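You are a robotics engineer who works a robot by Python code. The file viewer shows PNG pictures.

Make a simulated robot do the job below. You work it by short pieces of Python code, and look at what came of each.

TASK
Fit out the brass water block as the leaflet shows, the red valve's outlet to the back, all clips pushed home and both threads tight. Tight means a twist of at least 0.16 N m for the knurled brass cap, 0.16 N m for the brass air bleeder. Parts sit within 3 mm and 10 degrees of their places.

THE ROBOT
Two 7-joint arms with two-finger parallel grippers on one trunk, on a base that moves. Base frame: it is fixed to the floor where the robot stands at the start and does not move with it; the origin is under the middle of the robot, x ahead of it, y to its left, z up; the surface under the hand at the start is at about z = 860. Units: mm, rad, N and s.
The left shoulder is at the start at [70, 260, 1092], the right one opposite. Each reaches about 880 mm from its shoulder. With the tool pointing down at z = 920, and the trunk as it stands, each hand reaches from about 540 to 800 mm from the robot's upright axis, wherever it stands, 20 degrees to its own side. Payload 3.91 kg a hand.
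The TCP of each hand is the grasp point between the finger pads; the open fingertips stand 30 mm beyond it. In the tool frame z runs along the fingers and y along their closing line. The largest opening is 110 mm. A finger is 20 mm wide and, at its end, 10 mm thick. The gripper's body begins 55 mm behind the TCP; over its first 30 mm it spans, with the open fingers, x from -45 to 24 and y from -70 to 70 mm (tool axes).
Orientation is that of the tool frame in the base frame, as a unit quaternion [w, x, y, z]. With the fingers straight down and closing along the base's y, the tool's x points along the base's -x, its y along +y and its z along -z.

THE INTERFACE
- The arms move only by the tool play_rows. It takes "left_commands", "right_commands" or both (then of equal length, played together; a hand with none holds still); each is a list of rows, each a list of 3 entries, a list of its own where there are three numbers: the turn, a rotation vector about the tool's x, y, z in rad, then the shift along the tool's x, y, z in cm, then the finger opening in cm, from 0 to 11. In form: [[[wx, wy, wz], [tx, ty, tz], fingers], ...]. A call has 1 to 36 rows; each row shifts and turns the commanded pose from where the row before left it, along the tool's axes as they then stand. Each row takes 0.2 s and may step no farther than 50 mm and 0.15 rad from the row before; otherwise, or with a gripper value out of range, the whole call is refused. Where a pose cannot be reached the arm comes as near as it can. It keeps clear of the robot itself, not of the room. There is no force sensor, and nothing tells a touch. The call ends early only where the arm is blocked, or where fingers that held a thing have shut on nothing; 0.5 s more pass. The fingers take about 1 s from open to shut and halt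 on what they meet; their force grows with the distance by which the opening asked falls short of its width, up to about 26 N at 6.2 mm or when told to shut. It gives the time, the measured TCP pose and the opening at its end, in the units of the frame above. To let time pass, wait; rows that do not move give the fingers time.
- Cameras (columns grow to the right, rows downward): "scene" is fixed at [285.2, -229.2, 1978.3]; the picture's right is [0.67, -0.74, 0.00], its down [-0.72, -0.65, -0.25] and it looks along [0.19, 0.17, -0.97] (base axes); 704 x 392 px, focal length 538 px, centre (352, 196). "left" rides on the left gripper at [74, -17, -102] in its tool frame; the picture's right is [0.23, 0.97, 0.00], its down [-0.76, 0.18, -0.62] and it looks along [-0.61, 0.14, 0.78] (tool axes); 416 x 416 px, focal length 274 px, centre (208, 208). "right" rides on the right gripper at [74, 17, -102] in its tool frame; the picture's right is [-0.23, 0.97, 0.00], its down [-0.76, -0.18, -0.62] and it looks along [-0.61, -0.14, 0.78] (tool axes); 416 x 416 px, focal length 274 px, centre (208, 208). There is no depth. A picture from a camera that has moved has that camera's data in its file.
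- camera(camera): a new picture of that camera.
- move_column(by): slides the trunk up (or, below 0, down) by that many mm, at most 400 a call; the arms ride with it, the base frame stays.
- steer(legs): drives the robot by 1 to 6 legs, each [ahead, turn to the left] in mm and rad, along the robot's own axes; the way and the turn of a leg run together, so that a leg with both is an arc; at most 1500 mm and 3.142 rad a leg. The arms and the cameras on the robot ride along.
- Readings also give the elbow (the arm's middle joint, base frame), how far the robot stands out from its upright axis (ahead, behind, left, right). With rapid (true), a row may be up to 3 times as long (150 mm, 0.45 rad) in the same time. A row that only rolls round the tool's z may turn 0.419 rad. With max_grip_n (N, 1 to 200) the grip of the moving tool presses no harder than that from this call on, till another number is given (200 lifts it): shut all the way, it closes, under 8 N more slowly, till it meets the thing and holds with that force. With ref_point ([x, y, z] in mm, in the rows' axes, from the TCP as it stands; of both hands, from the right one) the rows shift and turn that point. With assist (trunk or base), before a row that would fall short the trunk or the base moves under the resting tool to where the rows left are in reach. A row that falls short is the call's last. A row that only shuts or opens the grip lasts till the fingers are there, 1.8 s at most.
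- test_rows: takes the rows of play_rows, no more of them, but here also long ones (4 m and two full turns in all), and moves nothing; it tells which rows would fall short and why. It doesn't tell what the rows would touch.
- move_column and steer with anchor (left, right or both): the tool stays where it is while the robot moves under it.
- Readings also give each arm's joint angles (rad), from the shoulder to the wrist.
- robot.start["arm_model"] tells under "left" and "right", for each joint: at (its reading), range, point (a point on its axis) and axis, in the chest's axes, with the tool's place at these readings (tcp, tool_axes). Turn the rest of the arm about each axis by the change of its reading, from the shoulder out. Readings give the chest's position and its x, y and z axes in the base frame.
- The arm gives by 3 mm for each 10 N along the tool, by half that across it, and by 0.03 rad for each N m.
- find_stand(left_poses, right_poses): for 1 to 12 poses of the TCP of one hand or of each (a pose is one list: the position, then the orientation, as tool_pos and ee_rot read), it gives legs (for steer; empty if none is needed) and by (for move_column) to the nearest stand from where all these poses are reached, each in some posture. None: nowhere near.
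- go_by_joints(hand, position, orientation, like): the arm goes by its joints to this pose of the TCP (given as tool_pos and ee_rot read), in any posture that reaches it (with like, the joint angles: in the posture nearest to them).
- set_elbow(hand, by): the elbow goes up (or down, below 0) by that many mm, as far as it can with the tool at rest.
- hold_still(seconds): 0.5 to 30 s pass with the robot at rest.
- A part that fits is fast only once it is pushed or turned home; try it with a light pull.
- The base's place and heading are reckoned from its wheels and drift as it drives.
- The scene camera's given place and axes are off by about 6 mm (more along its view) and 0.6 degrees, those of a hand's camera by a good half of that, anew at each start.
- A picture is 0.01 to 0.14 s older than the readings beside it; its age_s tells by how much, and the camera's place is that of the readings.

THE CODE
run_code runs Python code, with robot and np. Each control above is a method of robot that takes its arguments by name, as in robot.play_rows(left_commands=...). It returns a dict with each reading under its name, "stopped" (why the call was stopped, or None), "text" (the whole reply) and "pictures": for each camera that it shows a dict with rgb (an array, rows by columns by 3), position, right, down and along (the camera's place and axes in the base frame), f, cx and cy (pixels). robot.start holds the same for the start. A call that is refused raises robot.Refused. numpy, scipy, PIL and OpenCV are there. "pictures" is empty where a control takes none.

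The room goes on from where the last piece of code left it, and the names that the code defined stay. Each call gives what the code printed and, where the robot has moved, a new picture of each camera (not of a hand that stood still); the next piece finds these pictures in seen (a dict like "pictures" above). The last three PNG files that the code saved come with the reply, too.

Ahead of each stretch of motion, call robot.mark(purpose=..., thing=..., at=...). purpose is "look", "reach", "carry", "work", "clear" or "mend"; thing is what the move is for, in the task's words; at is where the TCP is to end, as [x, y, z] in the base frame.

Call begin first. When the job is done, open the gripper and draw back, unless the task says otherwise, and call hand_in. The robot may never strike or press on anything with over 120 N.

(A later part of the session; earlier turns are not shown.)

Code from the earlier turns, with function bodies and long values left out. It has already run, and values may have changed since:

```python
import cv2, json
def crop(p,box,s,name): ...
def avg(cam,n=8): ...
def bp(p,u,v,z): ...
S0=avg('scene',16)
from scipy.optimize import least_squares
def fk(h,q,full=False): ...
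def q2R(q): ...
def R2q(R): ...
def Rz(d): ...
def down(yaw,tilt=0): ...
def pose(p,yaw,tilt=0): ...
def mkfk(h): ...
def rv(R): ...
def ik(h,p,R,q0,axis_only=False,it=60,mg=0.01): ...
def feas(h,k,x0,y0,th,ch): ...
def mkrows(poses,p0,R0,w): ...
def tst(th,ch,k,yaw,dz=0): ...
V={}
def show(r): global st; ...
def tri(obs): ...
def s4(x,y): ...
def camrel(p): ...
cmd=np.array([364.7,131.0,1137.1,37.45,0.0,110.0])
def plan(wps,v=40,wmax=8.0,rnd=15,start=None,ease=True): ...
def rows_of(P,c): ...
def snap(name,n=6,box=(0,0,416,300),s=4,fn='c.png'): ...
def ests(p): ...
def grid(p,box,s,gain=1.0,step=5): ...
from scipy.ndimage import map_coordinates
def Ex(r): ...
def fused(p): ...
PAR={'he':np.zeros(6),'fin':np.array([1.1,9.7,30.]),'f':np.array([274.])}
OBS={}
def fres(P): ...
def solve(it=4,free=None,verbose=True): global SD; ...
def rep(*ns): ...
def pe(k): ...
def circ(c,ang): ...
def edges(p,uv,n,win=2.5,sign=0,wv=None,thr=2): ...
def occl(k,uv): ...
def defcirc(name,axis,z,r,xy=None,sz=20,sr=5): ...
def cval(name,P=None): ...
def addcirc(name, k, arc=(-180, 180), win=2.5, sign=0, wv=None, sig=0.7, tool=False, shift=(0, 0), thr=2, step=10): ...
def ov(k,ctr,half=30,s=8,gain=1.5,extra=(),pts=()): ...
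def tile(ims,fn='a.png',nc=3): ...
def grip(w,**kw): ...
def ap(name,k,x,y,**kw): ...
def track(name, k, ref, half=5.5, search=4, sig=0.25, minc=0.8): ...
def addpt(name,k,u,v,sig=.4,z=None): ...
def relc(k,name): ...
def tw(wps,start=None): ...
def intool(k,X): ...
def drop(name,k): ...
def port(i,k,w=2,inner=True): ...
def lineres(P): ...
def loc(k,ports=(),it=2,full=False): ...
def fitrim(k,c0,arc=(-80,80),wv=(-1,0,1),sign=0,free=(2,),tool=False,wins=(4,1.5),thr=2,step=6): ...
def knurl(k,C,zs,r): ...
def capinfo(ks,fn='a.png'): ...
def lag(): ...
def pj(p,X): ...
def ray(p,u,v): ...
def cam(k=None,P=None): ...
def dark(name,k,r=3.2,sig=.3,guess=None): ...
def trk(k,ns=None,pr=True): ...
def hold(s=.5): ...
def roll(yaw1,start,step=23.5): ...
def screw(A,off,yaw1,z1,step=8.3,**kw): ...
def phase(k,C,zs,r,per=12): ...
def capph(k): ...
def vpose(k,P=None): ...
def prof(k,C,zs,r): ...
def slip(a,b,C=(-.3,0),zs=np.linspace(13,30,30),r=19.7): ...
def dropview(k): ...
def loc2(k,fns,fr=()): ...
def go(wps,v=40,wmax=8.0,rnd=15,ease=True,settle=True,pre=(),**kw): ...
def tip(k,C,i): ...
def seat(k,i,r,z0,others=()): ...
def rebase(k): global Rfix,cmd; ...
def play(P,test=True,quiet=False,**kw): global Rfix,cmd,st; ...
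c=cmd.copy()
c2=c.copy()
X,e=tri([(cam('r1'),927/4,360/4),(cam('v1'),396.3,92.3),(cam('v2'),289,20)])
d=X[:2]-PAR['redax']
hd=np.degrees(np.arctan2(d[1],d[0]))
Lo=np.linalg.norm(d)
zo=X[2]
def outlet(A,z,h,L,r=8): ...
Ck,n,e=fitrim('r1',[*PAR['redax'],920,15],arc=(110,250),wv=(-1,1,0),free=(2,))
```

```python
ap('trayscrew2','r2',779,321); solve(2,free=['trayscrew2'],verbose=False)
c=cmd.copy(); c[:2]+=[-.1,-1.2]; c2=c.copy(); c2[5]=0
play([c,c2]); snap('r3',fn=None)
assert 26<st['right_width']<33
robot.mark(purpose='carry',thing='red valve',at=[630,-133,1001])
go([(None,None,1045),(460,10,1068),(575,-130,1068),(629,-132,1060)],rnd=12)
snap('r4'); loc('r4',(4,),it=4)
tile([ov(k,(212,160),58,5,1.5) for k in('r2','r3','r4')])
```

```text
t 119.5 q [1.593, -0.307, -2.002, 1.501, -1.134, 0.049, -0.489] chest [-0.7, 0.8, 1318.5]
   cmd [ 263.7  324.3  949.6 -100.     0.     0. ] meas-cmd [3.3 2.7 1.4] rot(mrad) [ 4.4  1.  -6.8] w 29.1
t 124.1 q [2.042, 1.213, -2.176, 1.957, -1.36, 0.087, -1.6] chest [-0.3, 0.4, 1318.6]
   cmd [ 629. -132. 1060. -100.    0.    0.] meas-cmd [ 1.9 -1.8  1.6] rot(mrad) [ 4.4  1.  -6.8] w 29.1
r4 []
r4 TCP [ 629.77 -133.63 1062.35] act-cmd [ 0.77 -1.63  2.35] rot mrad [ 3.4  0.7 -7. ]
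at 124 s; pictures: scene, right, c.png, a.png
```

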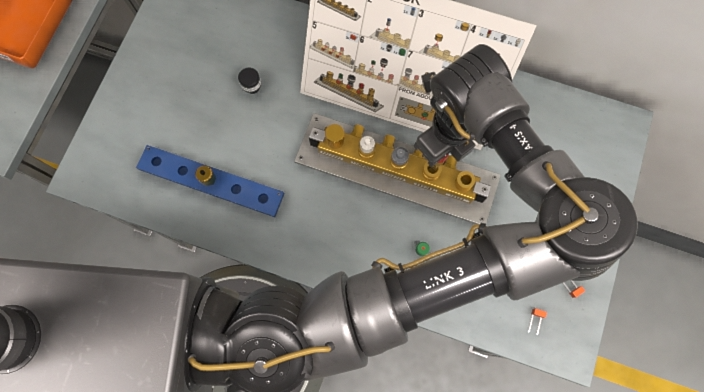

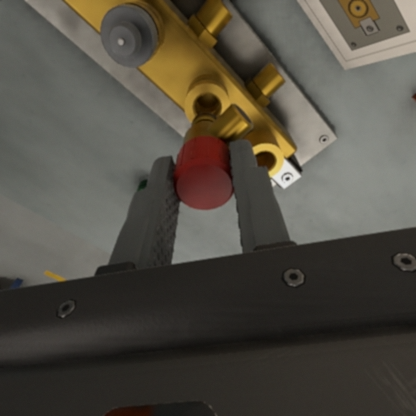

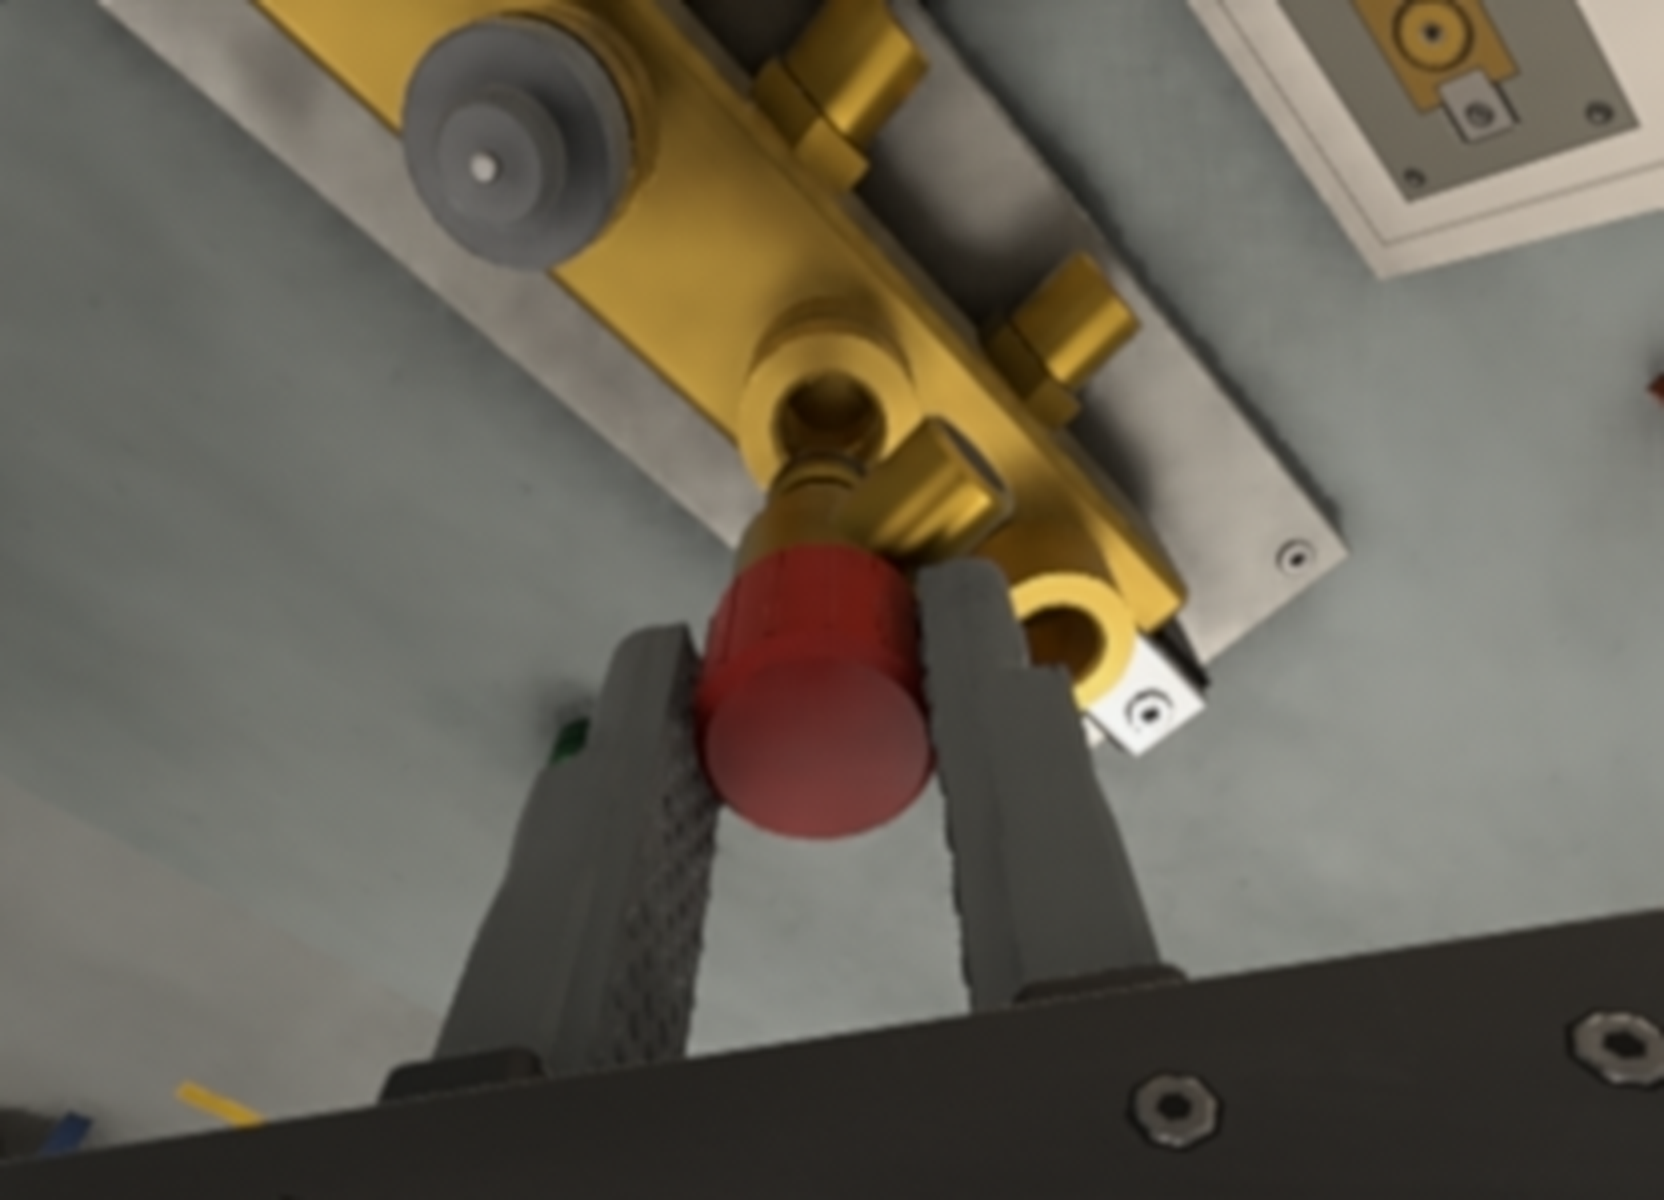

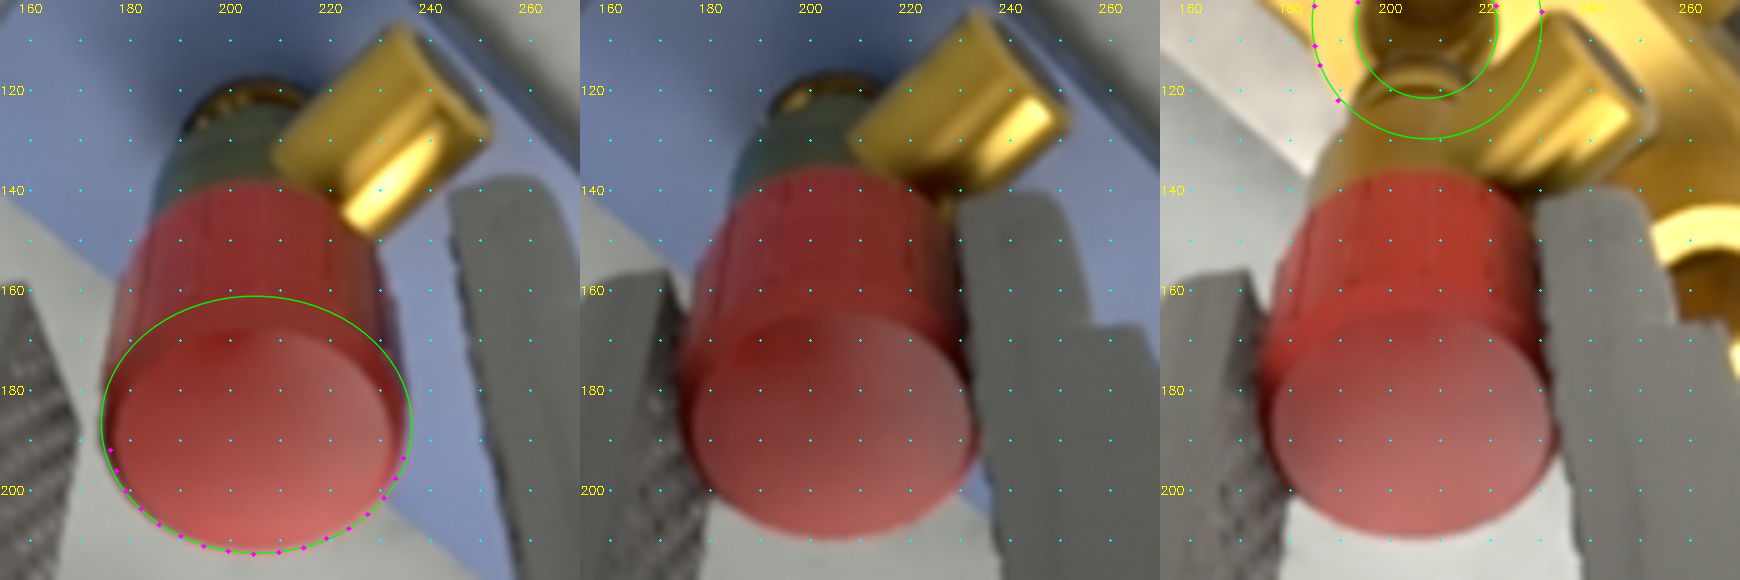

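```python
ap('sbr','r4',1296,559,z=874.8); ap('clampr','r4',1150,714,z=920.4); ap('sfr','t11',825,1000,z=874.8,sig=.6)
uv=pj(cam('r3'),PAR['trayscrew2']); print(dark('trayscrew2','r3',r=2.2)); solve(3,free=['r3'],verbose=False)
print('knob',intool('r3',cval('redrim')),'tip',intool('r3',[*PAR['redax'],864.6]))
z=intool('r3',[*PAR['redax'],864.6])[2]
print(fitrim('r4',[0,0,z-76.8,14.92],arc=(-70,70),wv=(-1,1,0),free=(0,1),tool=True))
Cs,n,e=fitrim('r4',[-.3,0,z,9.5],arc=(130,230),wv=None,sign=-1,free=(0,1),tool=True,wins=(1.5,1.2)); print('spigot',Cs,n,e)
tile([ov('r4',(205,115),25,14,1.7,extra=[vpose('r4')[0]+circ([-.3,0,z,9.5],np.arange(-90,120,5))@vpose('r4')[1].T])])
print(tip('r4',Cs,4))
```

```text
('trayscrew2', [0.85, 0.45])
knob [-0.586  0.113  9.418] tip [-0.822  0.214 86.235]
(array([ 0.82,  0.09,  9.44, 14.92]), 20, 0.1)
spigot [-0.31  0.18 86.24  9.5 ] 12 0.21
[-0.73 -0.34 33.89]
at 124 s; pictures: a.png
```

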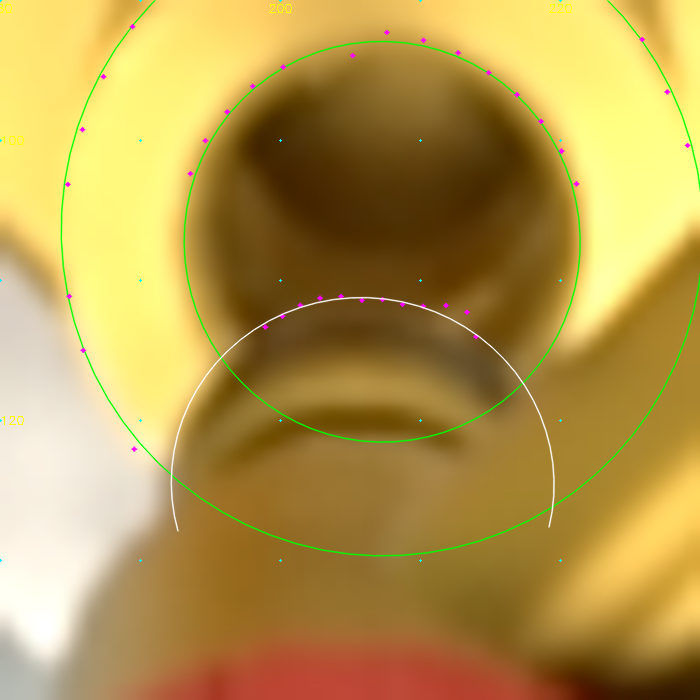

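```python
dropview('r3')
Cs=np.array([-1.0,.15,87,9.5]); d=tip('r4',Cs,4); print(d)
go([(cmd[0]-d[0]+.3,cmd[1]-d[1],cmd[2]-d[2]+6.5,-99.8)],v=15)
snap('r5'); ap('gtip3','r4',484,167,z=973.8)
loc2('r5',[lambda w:addcirc('pin@4','r5',(120,220),win=min(w,3),sign=1),lambda w:addcirc('pout@4','r5',(100,240),win=min(w,2),sign=-1),lambda w:dark('sbr','r5'),lambda w:dark('clampr','r5')]); print(tip('r5',Cs,4))
tile([ov('r5',(205,120),32,12,1.6)])
```

```text
[-0.89 -1.01 33.13]
t 125.2 q [1.962, 1.201, -2.187, 1.932, -1.288, 0.044, -1.611] chest [-0.3, 0.3, 1318.6]
   cmd [ 630.19 -130.99 1033.37  -99.8     0.      0.  ] meas-cmd [1.61 0.29 0.23] rot(mrad) [  3.1   2.6 -10.3] w 29.1
r5 TCP [ 630.96 -131.25 1033.74] act-cmd [ 0.77 -0.26  0.37] rot mrad [  2.7   2.6 -10. ]
[0.15 1.31 4.52]
at 125 s; pictures: scene, right, c.png, a.png
```

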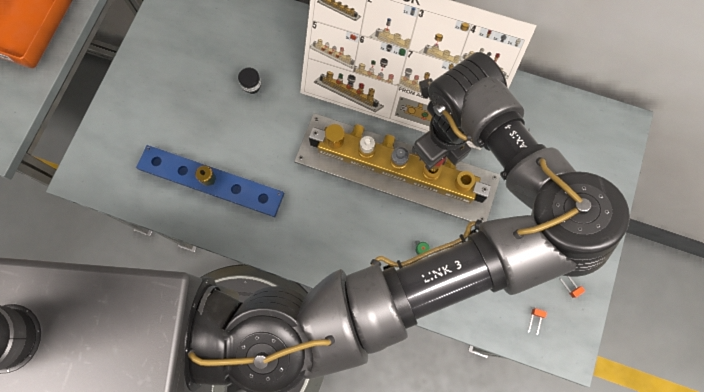

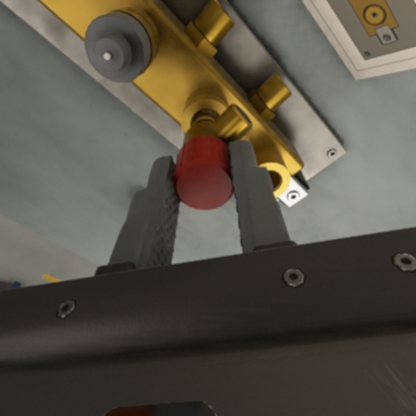

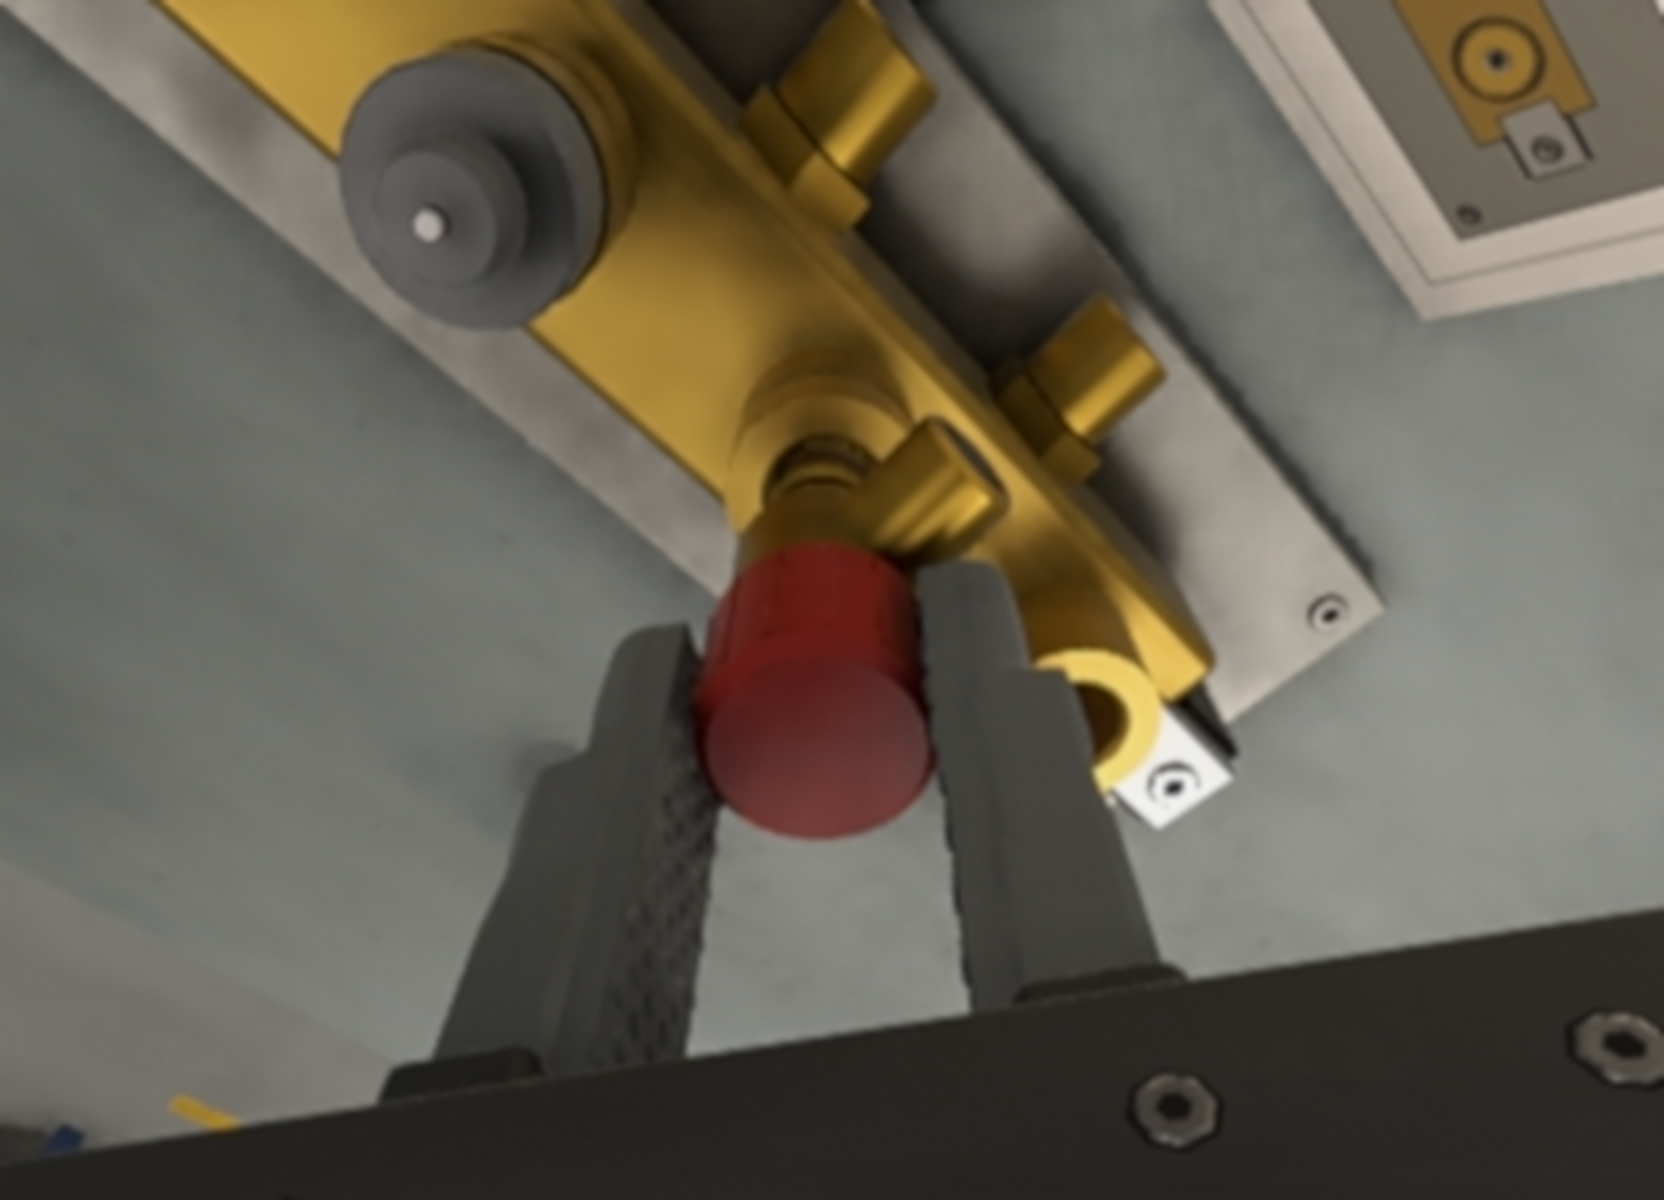

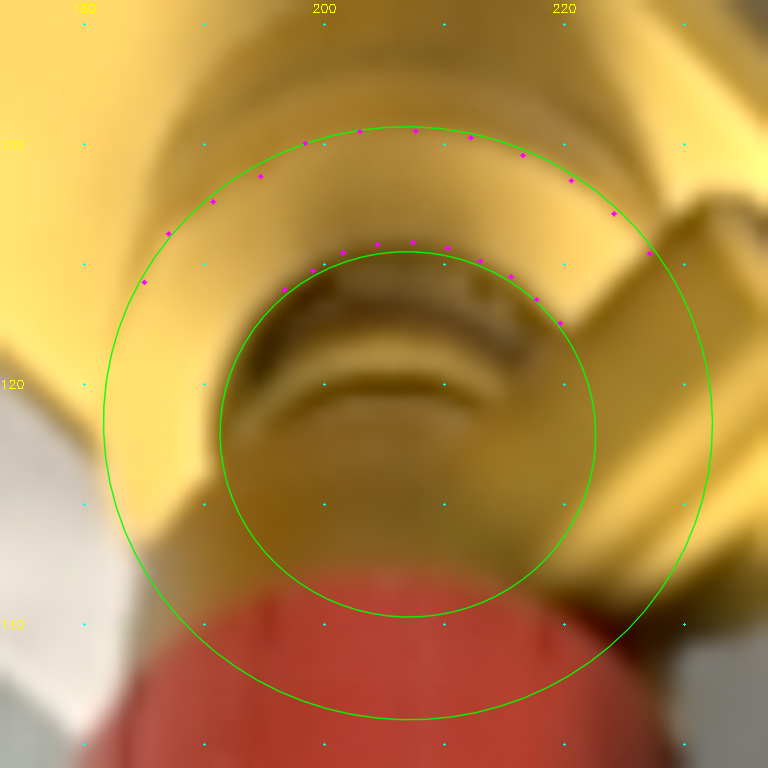

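```python
ap('sbr','r5',1329,615); ap('clampr','r5',1174,788); ap('gtip3','r5',429,224)
x,y=cmd[0]-.1,cmd[1]-1.1
go([(x,y,cmd[2]-1),(x,y,cmd[2]-11)],v=4,rnd=.5,settle=False)
assert st['right_tool_pos'][2]-cmd[2]<2.8
robot.mark(purpose='work',thing='red valve',at=[630,-133,1001])
go([(x+.1,y,994.0)],v=6)
snap('r6'); pe('r6'); print(vpose('r6')[0])
tile([ov(k,(212,150),58,7,1.6) for k in('r5','r6')])
```

```text
t 126.4 q [1.932, 1.203, -2.19, 1.925, -1.262, 0.024, -1.618] chest [-0.4, 0.1, 1318.6]
   cmd [ 630.09 -132.09 1022.37  -99.8     0.      0.  ] meas-cmd [ 2.11 -1.41 -1.17] rot(mrad) [  4.3   1.  -10.3] w 29.1
t 128.1 q [1.868, 1.19, -2.194, 1.897, -1.206, -0.009, -1.632] chest [-3.0, 0.2, 1319.8]
   cmd [ 630.19 -132.09  994.    -99.8     0.      0.  ] meas-cmd [ 1.01 -0.91  5.8 ] rot(mrad) [ -0.5  -5.6 -13.1] w 29.1
    [ 1.01 -0.91  5.8 ] [ -0.483  -5.637 -13.095]
    [ 1.767 -0.067  6.057] [  0.204  -4.321 -10.587]
    [2.425 0.018 6.442] [  1.67   -4.639 -11.262]
[ 631.993 -132.376 1000.134]
at 128 s; pictures: scene, right, c.png, a.png
```

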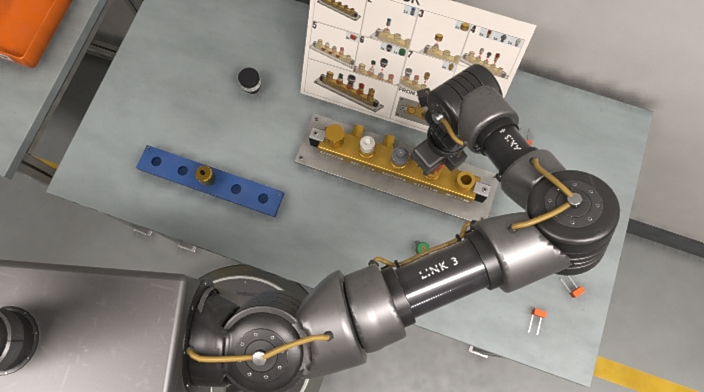

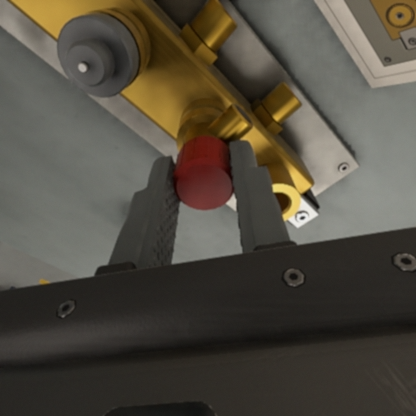

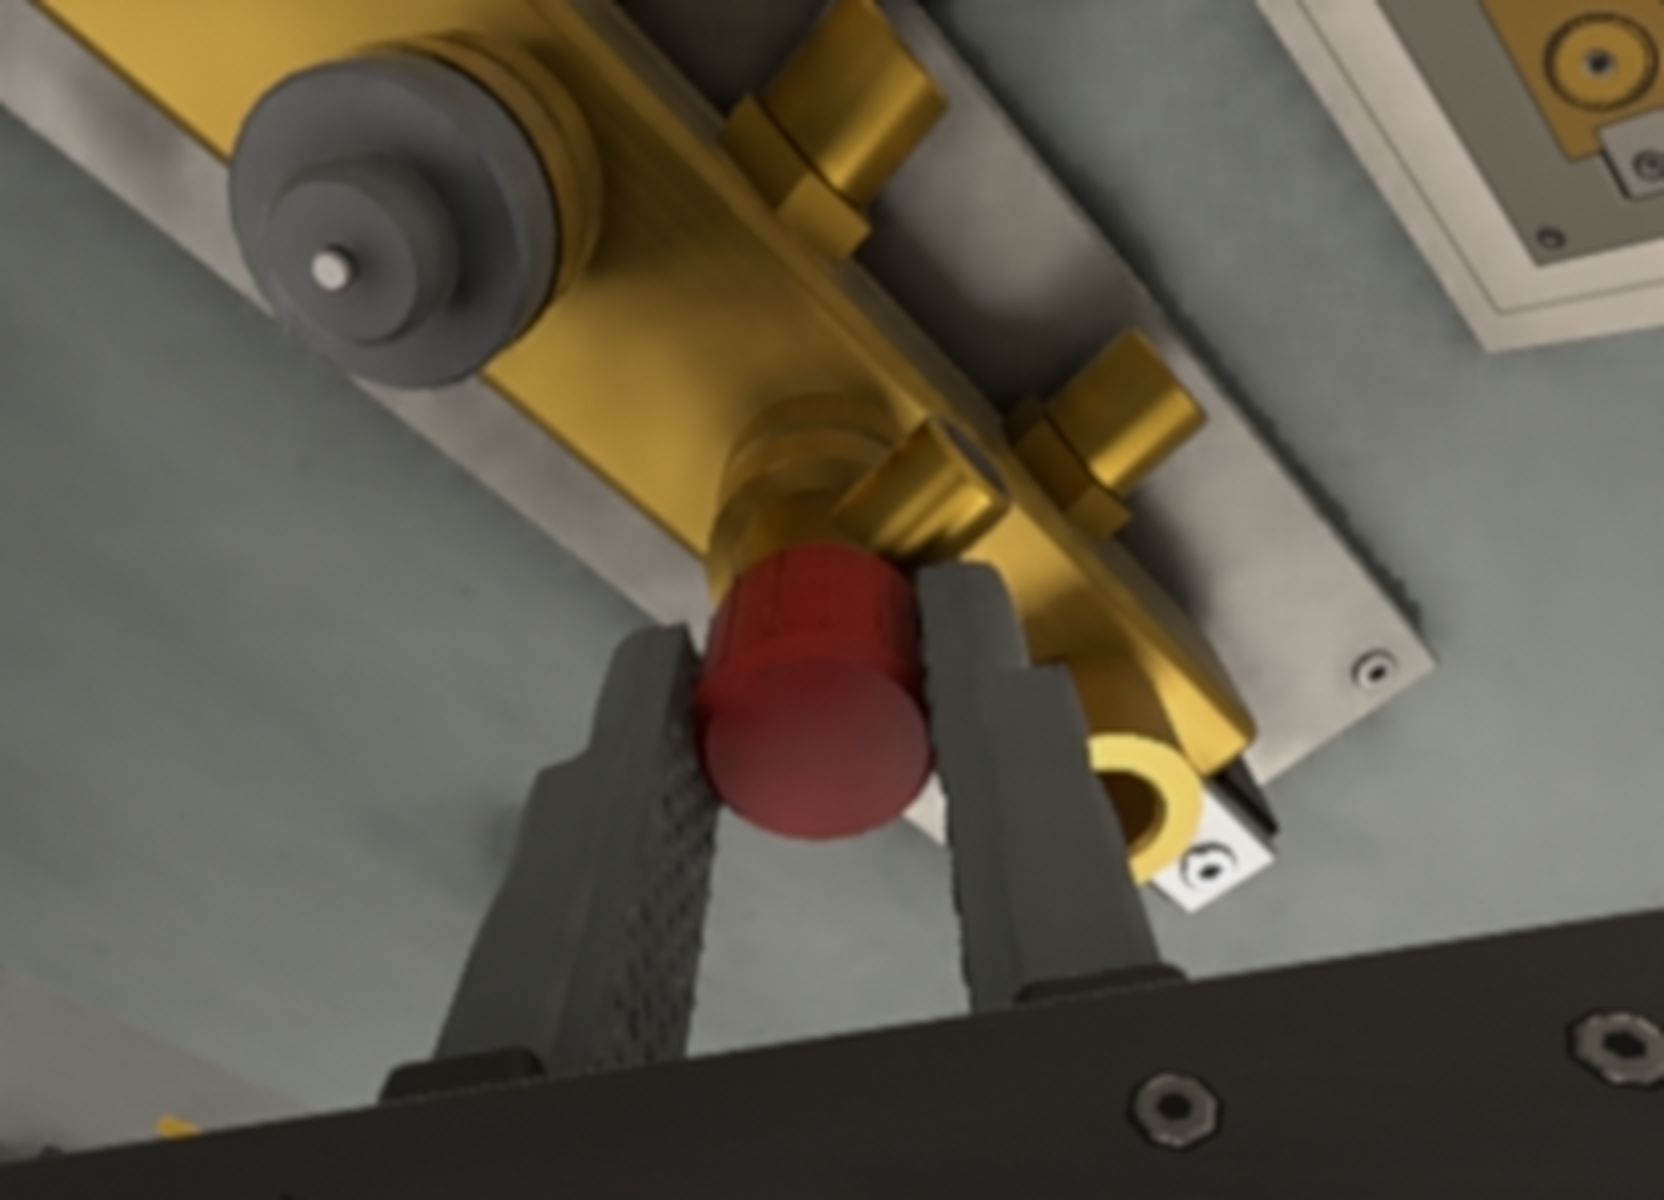

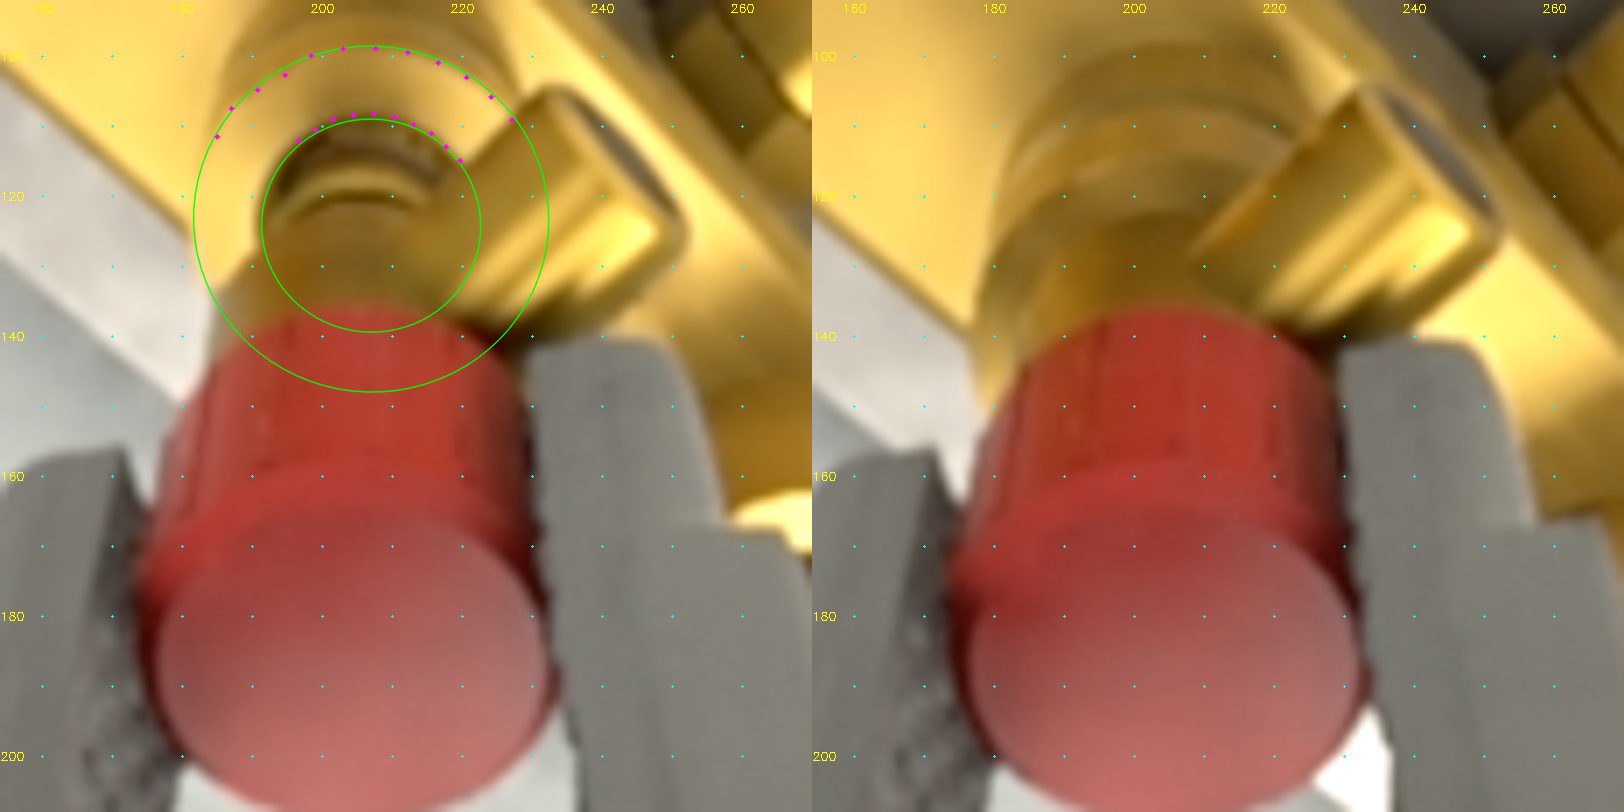

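```python
ap('sbr','r6',1376,673); ap('clampr','r6',1210,872); ap('gtip3','r6',331,271); ap('gdot','t11',413,859,sig=.5); ap('gdot','t12',400,930,sig=.5)
for k in('t3','t5','t6','t7','t8','t13'): dropview(k)
drop('pout@3','t4'); drop('pin@3','t4'); OBS['cog3']=(['gtip3','P3'],lambda P:(P['P3']-P['gtip3'][:2])/.25)
solve(3); rep('he','f','P1','P2','P3','P4','pout','sbl','sfl','sbr','sfr','clampl','clampr','gtip3','gdot','capbot','captop')
cor=[('sbl',s4(785,275)),('sfl',s4(724,431)),('clampl',s4(783,332)),('trayscrew',s4(635,574)),('sbr',s4(1498,510)),('sfr',s4(1448,676)),('clampr',s4(1458,556)),('greytip',s4(559,572)),('whitetip',s4(446,531)),('bleedtip',s4(331,490)),('blue',s4(234,467)),('gdot',(380+216/5,110+691/5))]
Xs=np.array([PAR[n] for n,_ in cor]+[cval('captop')[:3]]); Us=np.array([u for _,u in cor]+[(380+103/5,110+875/5)])
def scam(x):
    R=Ex(x[3:6]/1000); return {**S0,'position':S0['position']+x[:3],'right':R@S0['right'],'down':R@S0['down'],'along':R@S0['along']}
s=least_squares(lambda x:np.r_[(pj(scam(x),Xs)-Us).ravel()/.3,x[:3]/10,x[3:]/15],np.zeros(6)); SC=scam(s.x); print(s.x,np.abs(s.fun[:-6]).max()*.3)
def s5(x,y): return (380+x/5,110+y/5)
CL={}
for n,h,t1,t2 in[(1,(729,163),(705,89),(745,93)),(2,(992,910),(899,843),(931,819)),(3,(802,1016),(744,1114),(786,1125))]:
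    H=bp(SC,*s5(*h),884); a=bp(SC,*s5(*t1),868); b=bp(SC,*s5(*t2),868); d=(a+b)/2-H; CL[n]=(H,np.degrees(np.arctan2(d[1],d[0]))); print(n,H,CL[n][1],np.linalg.norm(d[:2]),np.linalg.norm(a-b))
def arc(i,d,r,k):
    C=cval(f'pout@{i}'); c=cam(k)['position']; a0=np.degrees(np.arctan2(c[1]-C[1],c[0]-C[0])); return circ([C[0],C[1],C[2]-d,r],a0+np.arange(-85,86,5))
def unwrap(k,i,r=18.05,s=14):
    C=cval(f'pout@{i}'); A=22.6+np.arange(0,360,.25); zs=C[2]+np.arange(1,-28,-1/s*2); c=cam(k)
    uv=np.array([pj(c,circ([C[0],C[1],z,r],A)) for z in zs]); im=np.stack([map_coordinates(V[k]['f32'][...,j],[uv[...,1]-.5,uv[...,0]-.5],order=3) for j in range(3)],-1)
    n=np.c_[np.cos(np.radians(A)),np.sin(np.radians(A))]; im[:,(n@(c['position'][:2]-C[:2])<r)]=0; im=np.clip(im*1.6,0,255).astype(np.uint8).copy()
    for d in range(0,28,2): y=int((d+1)*s/2); im[y,::12]=(0,255,255); cv2.putText(im,str(d),(0,y+4),0,.35,(255,255,255),1)
    for a in range(0,360,30): cv2.putText(im,str(a),(a*4,10),0,.35,(255,255,255),1)
    return im
tile([unwrap(k,i) for k,i in[('v23',2),('w7',2),('v17',3),('v26',2),('w0',3),('t6',3)]],nc=1)
tile([ov(k,cval(f'pout@{i}')[:3]-[0,0,10],48,8,1.4) for k,i in[('v22',2),('w6',2)]],'b.png')
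```

```text
worst [(('trayscrew', 'v26'), 1.82), (('bleedtip', 'v1'), 1.49), (('bleedtip', 't1'), 1.2), (('clampl', 'v1'), 1.19), (('sbl', 'v1'), 1.17)]
he [-2.95  1.69  3.44  3.89 -0.43 -0.05] +- [0.32 0.18 0.63 0.8  1.27 0.94]
f [274.09   0.3 ] +- [0.63 0.2 ]
P1 [550.2   60.62] +- [0.19 0.18]
P2 [577.06  -4.07] +- [0.16 0.18]
P3 [603.99 -68.65] +- [0.19 0.21]
P4 [ 630.97 -133.21] +- [0.24 0.26]
pout [942.12  18.09] +- [0.56 0.03]
sbl [570.55 137.12 874.2 ] +- [0.22 0.23 0.7 ]
sfl [481.53 100.25 874.26] +- [0.21 0.19 0.65]
sbr [ 726.35 -237.33  874.61] +- [0.81 1.85 2.61]
sfr [ 637.61 -273.59  874.8 ] +- [1.09 3.52 3.  ]
clampl [533.42 101.02 920.27] +- [0.16 0.17 0.59]
clampr [ 674.84 -238.56  920.81] +- [0.44 1.97 2.3 ]
gtip3 [603.98 -68.42 973.36] +- [0.31 0.25 1.01]
gdot [ 506.15 -223.32  884.56] +- [0.4  0.88 0.99]
capbot [858.29  18.82] +- [2.27 0.36]
captop [887.47  18.84] +- [1.76 0.21]
[-0.894 -2.5    3.211  1.09   4.093  3.234] 0.4286967226715319
1 [ 829.36  -239.021  884.   ] 32.97244721007703 39.926801023317246 17.555187037865377
2 [ 647.1   -511.655  884.   ] 75.18814715228486 39.6621504149116 17.145632905289983
3 [ 562.677 -480.306  884.   ] -155.80674287513958 41.94051300103621 16.97619220268149
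at 128 s; pictures: a.png, b.png
```

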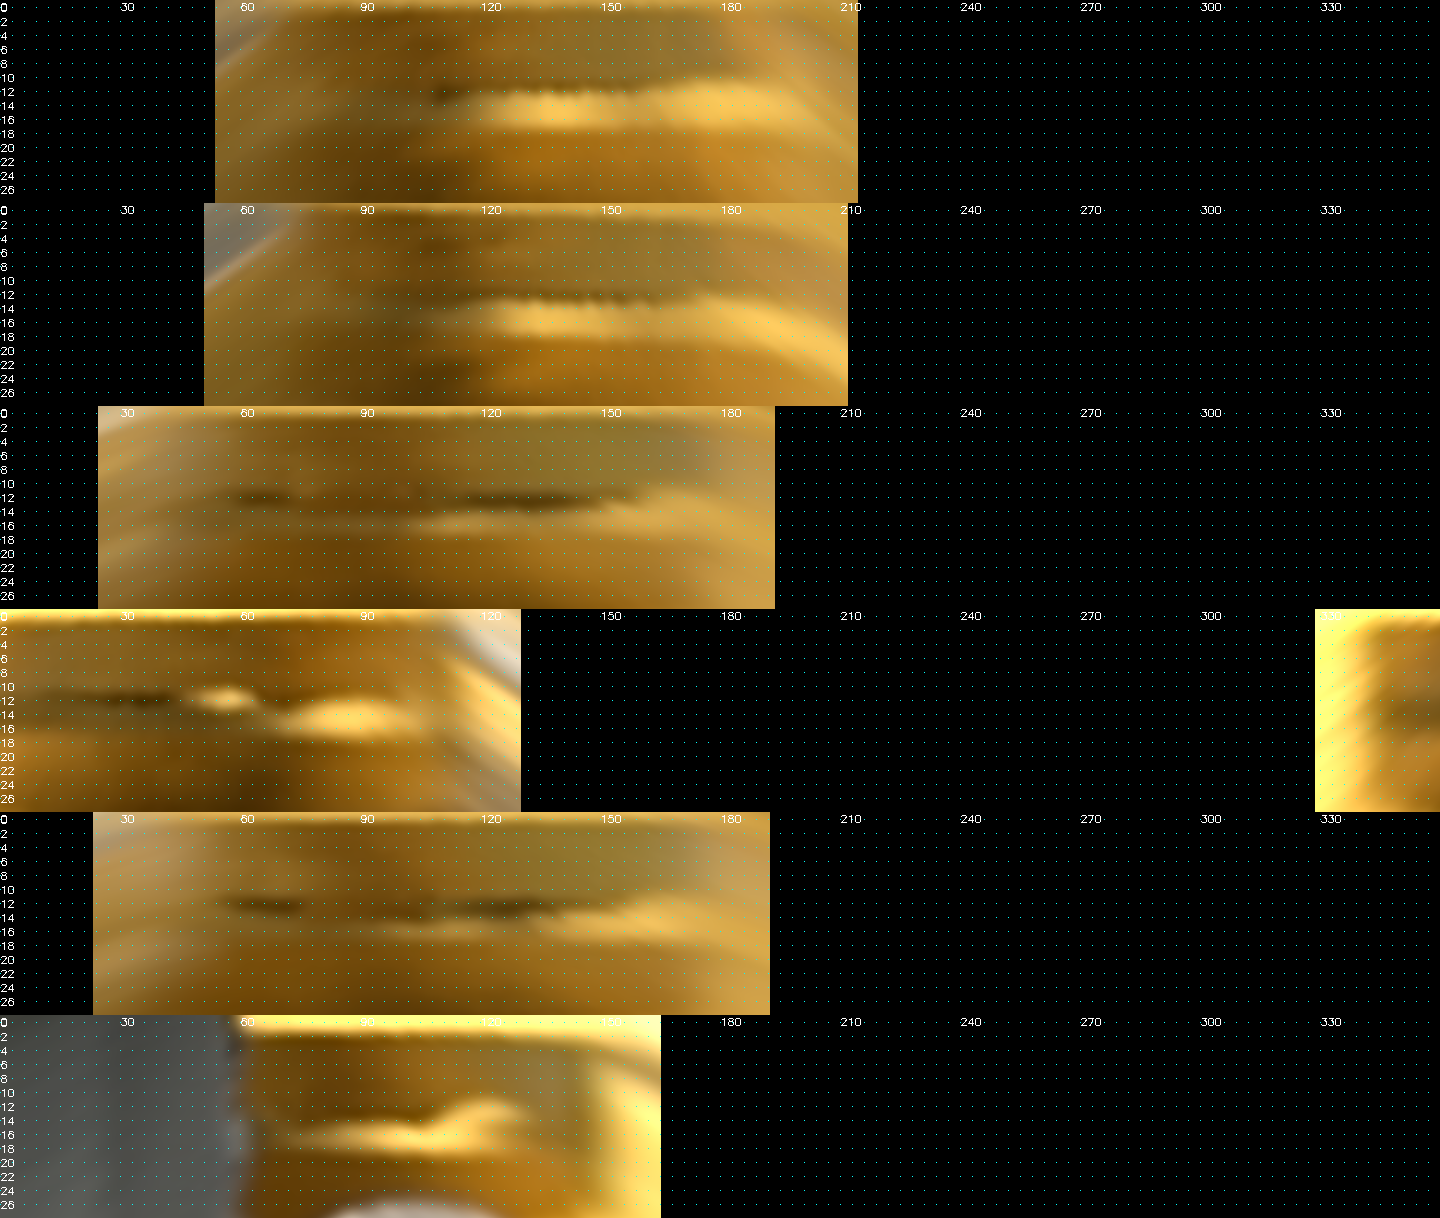

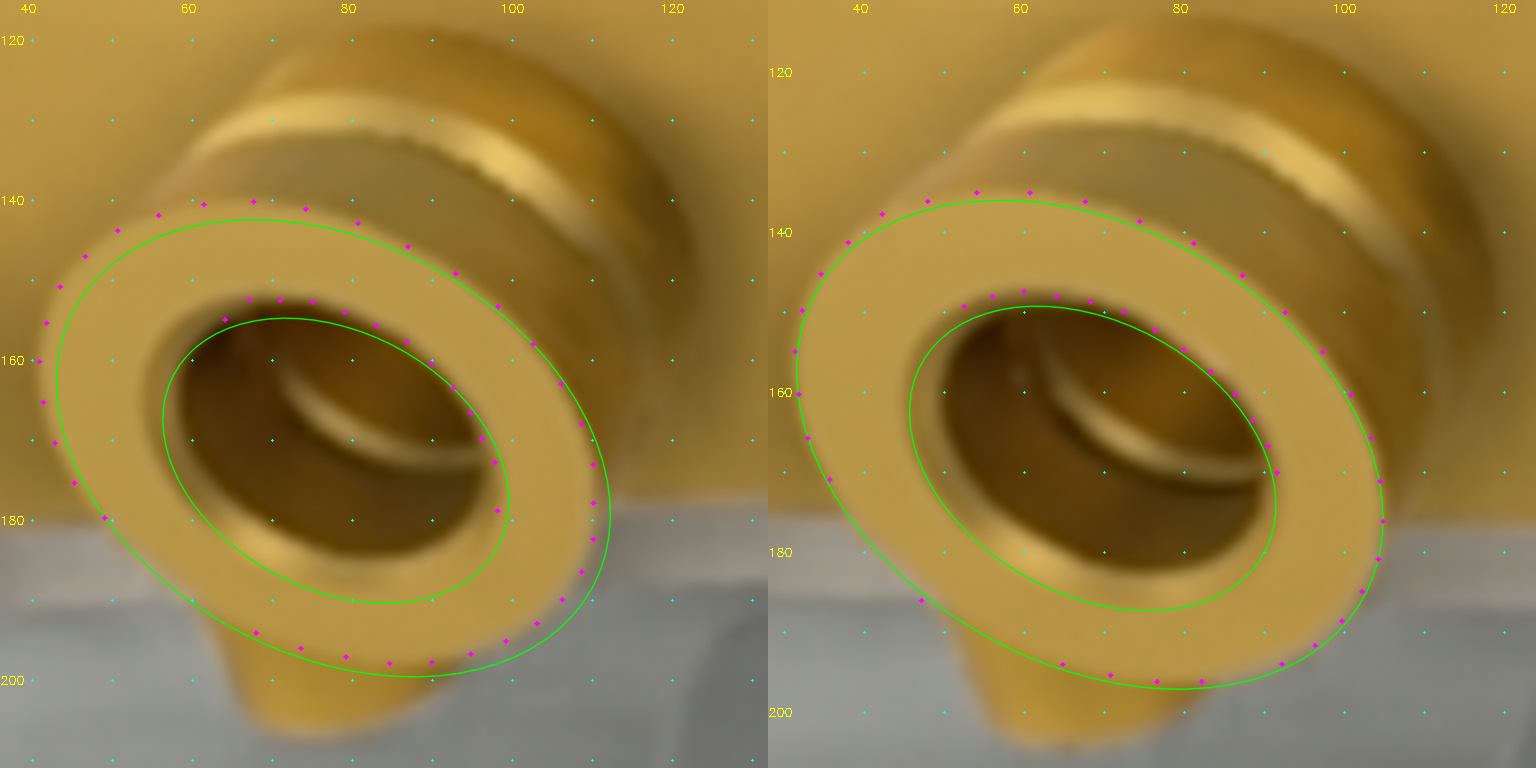

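```python
robot.mark(purpose='clear',thing='red valve',at=[631,-133,1045])
c=cmd.copy(); c[2]=1000.5; c2=c.copy(); c2[5]=46
play([c,c2],quiet=True)
robot.mark(purpose='reach',thing='first clip',at=[563,-480,898])
go([(None,None,1050,-102,0,46),(590,-420,985,-128)],rnd=10,wmax=7.8)
snap('c1'); pe('c1')
```

```text
cmd [ 630.19 -132.09 1000.5   -99.8     0.     46.  ] meas-cmd [ 0.61 -1.71 -1.6 ] rot(mrad) [ 1.3 -1.5 -4.6] w 46.1
t 132.1 q [1.438, 1.847, -1.756, 1.707, -1.255, -0.002, -1.958] chest [0.3, 0.7, 1318.0]
   cmd [ 590. -420.  985. -128.    0.   46.] meas-cmd [-0.4 -1.2 -2.6] rot(mrad) [ 5.4  2.6 -7.1] w 46.1
    [-0.4 -1.2 -2.6] [ 5.395  2.631 -7.12 ]
    [ 0.432  0.034 -1.732] [ 4.308  1.205 -7.033]
    [-1.571 -1.533 -0.918] [ 4.072  1.139 -9.211]
at 132 s; pictures: scene, right, c.png
```

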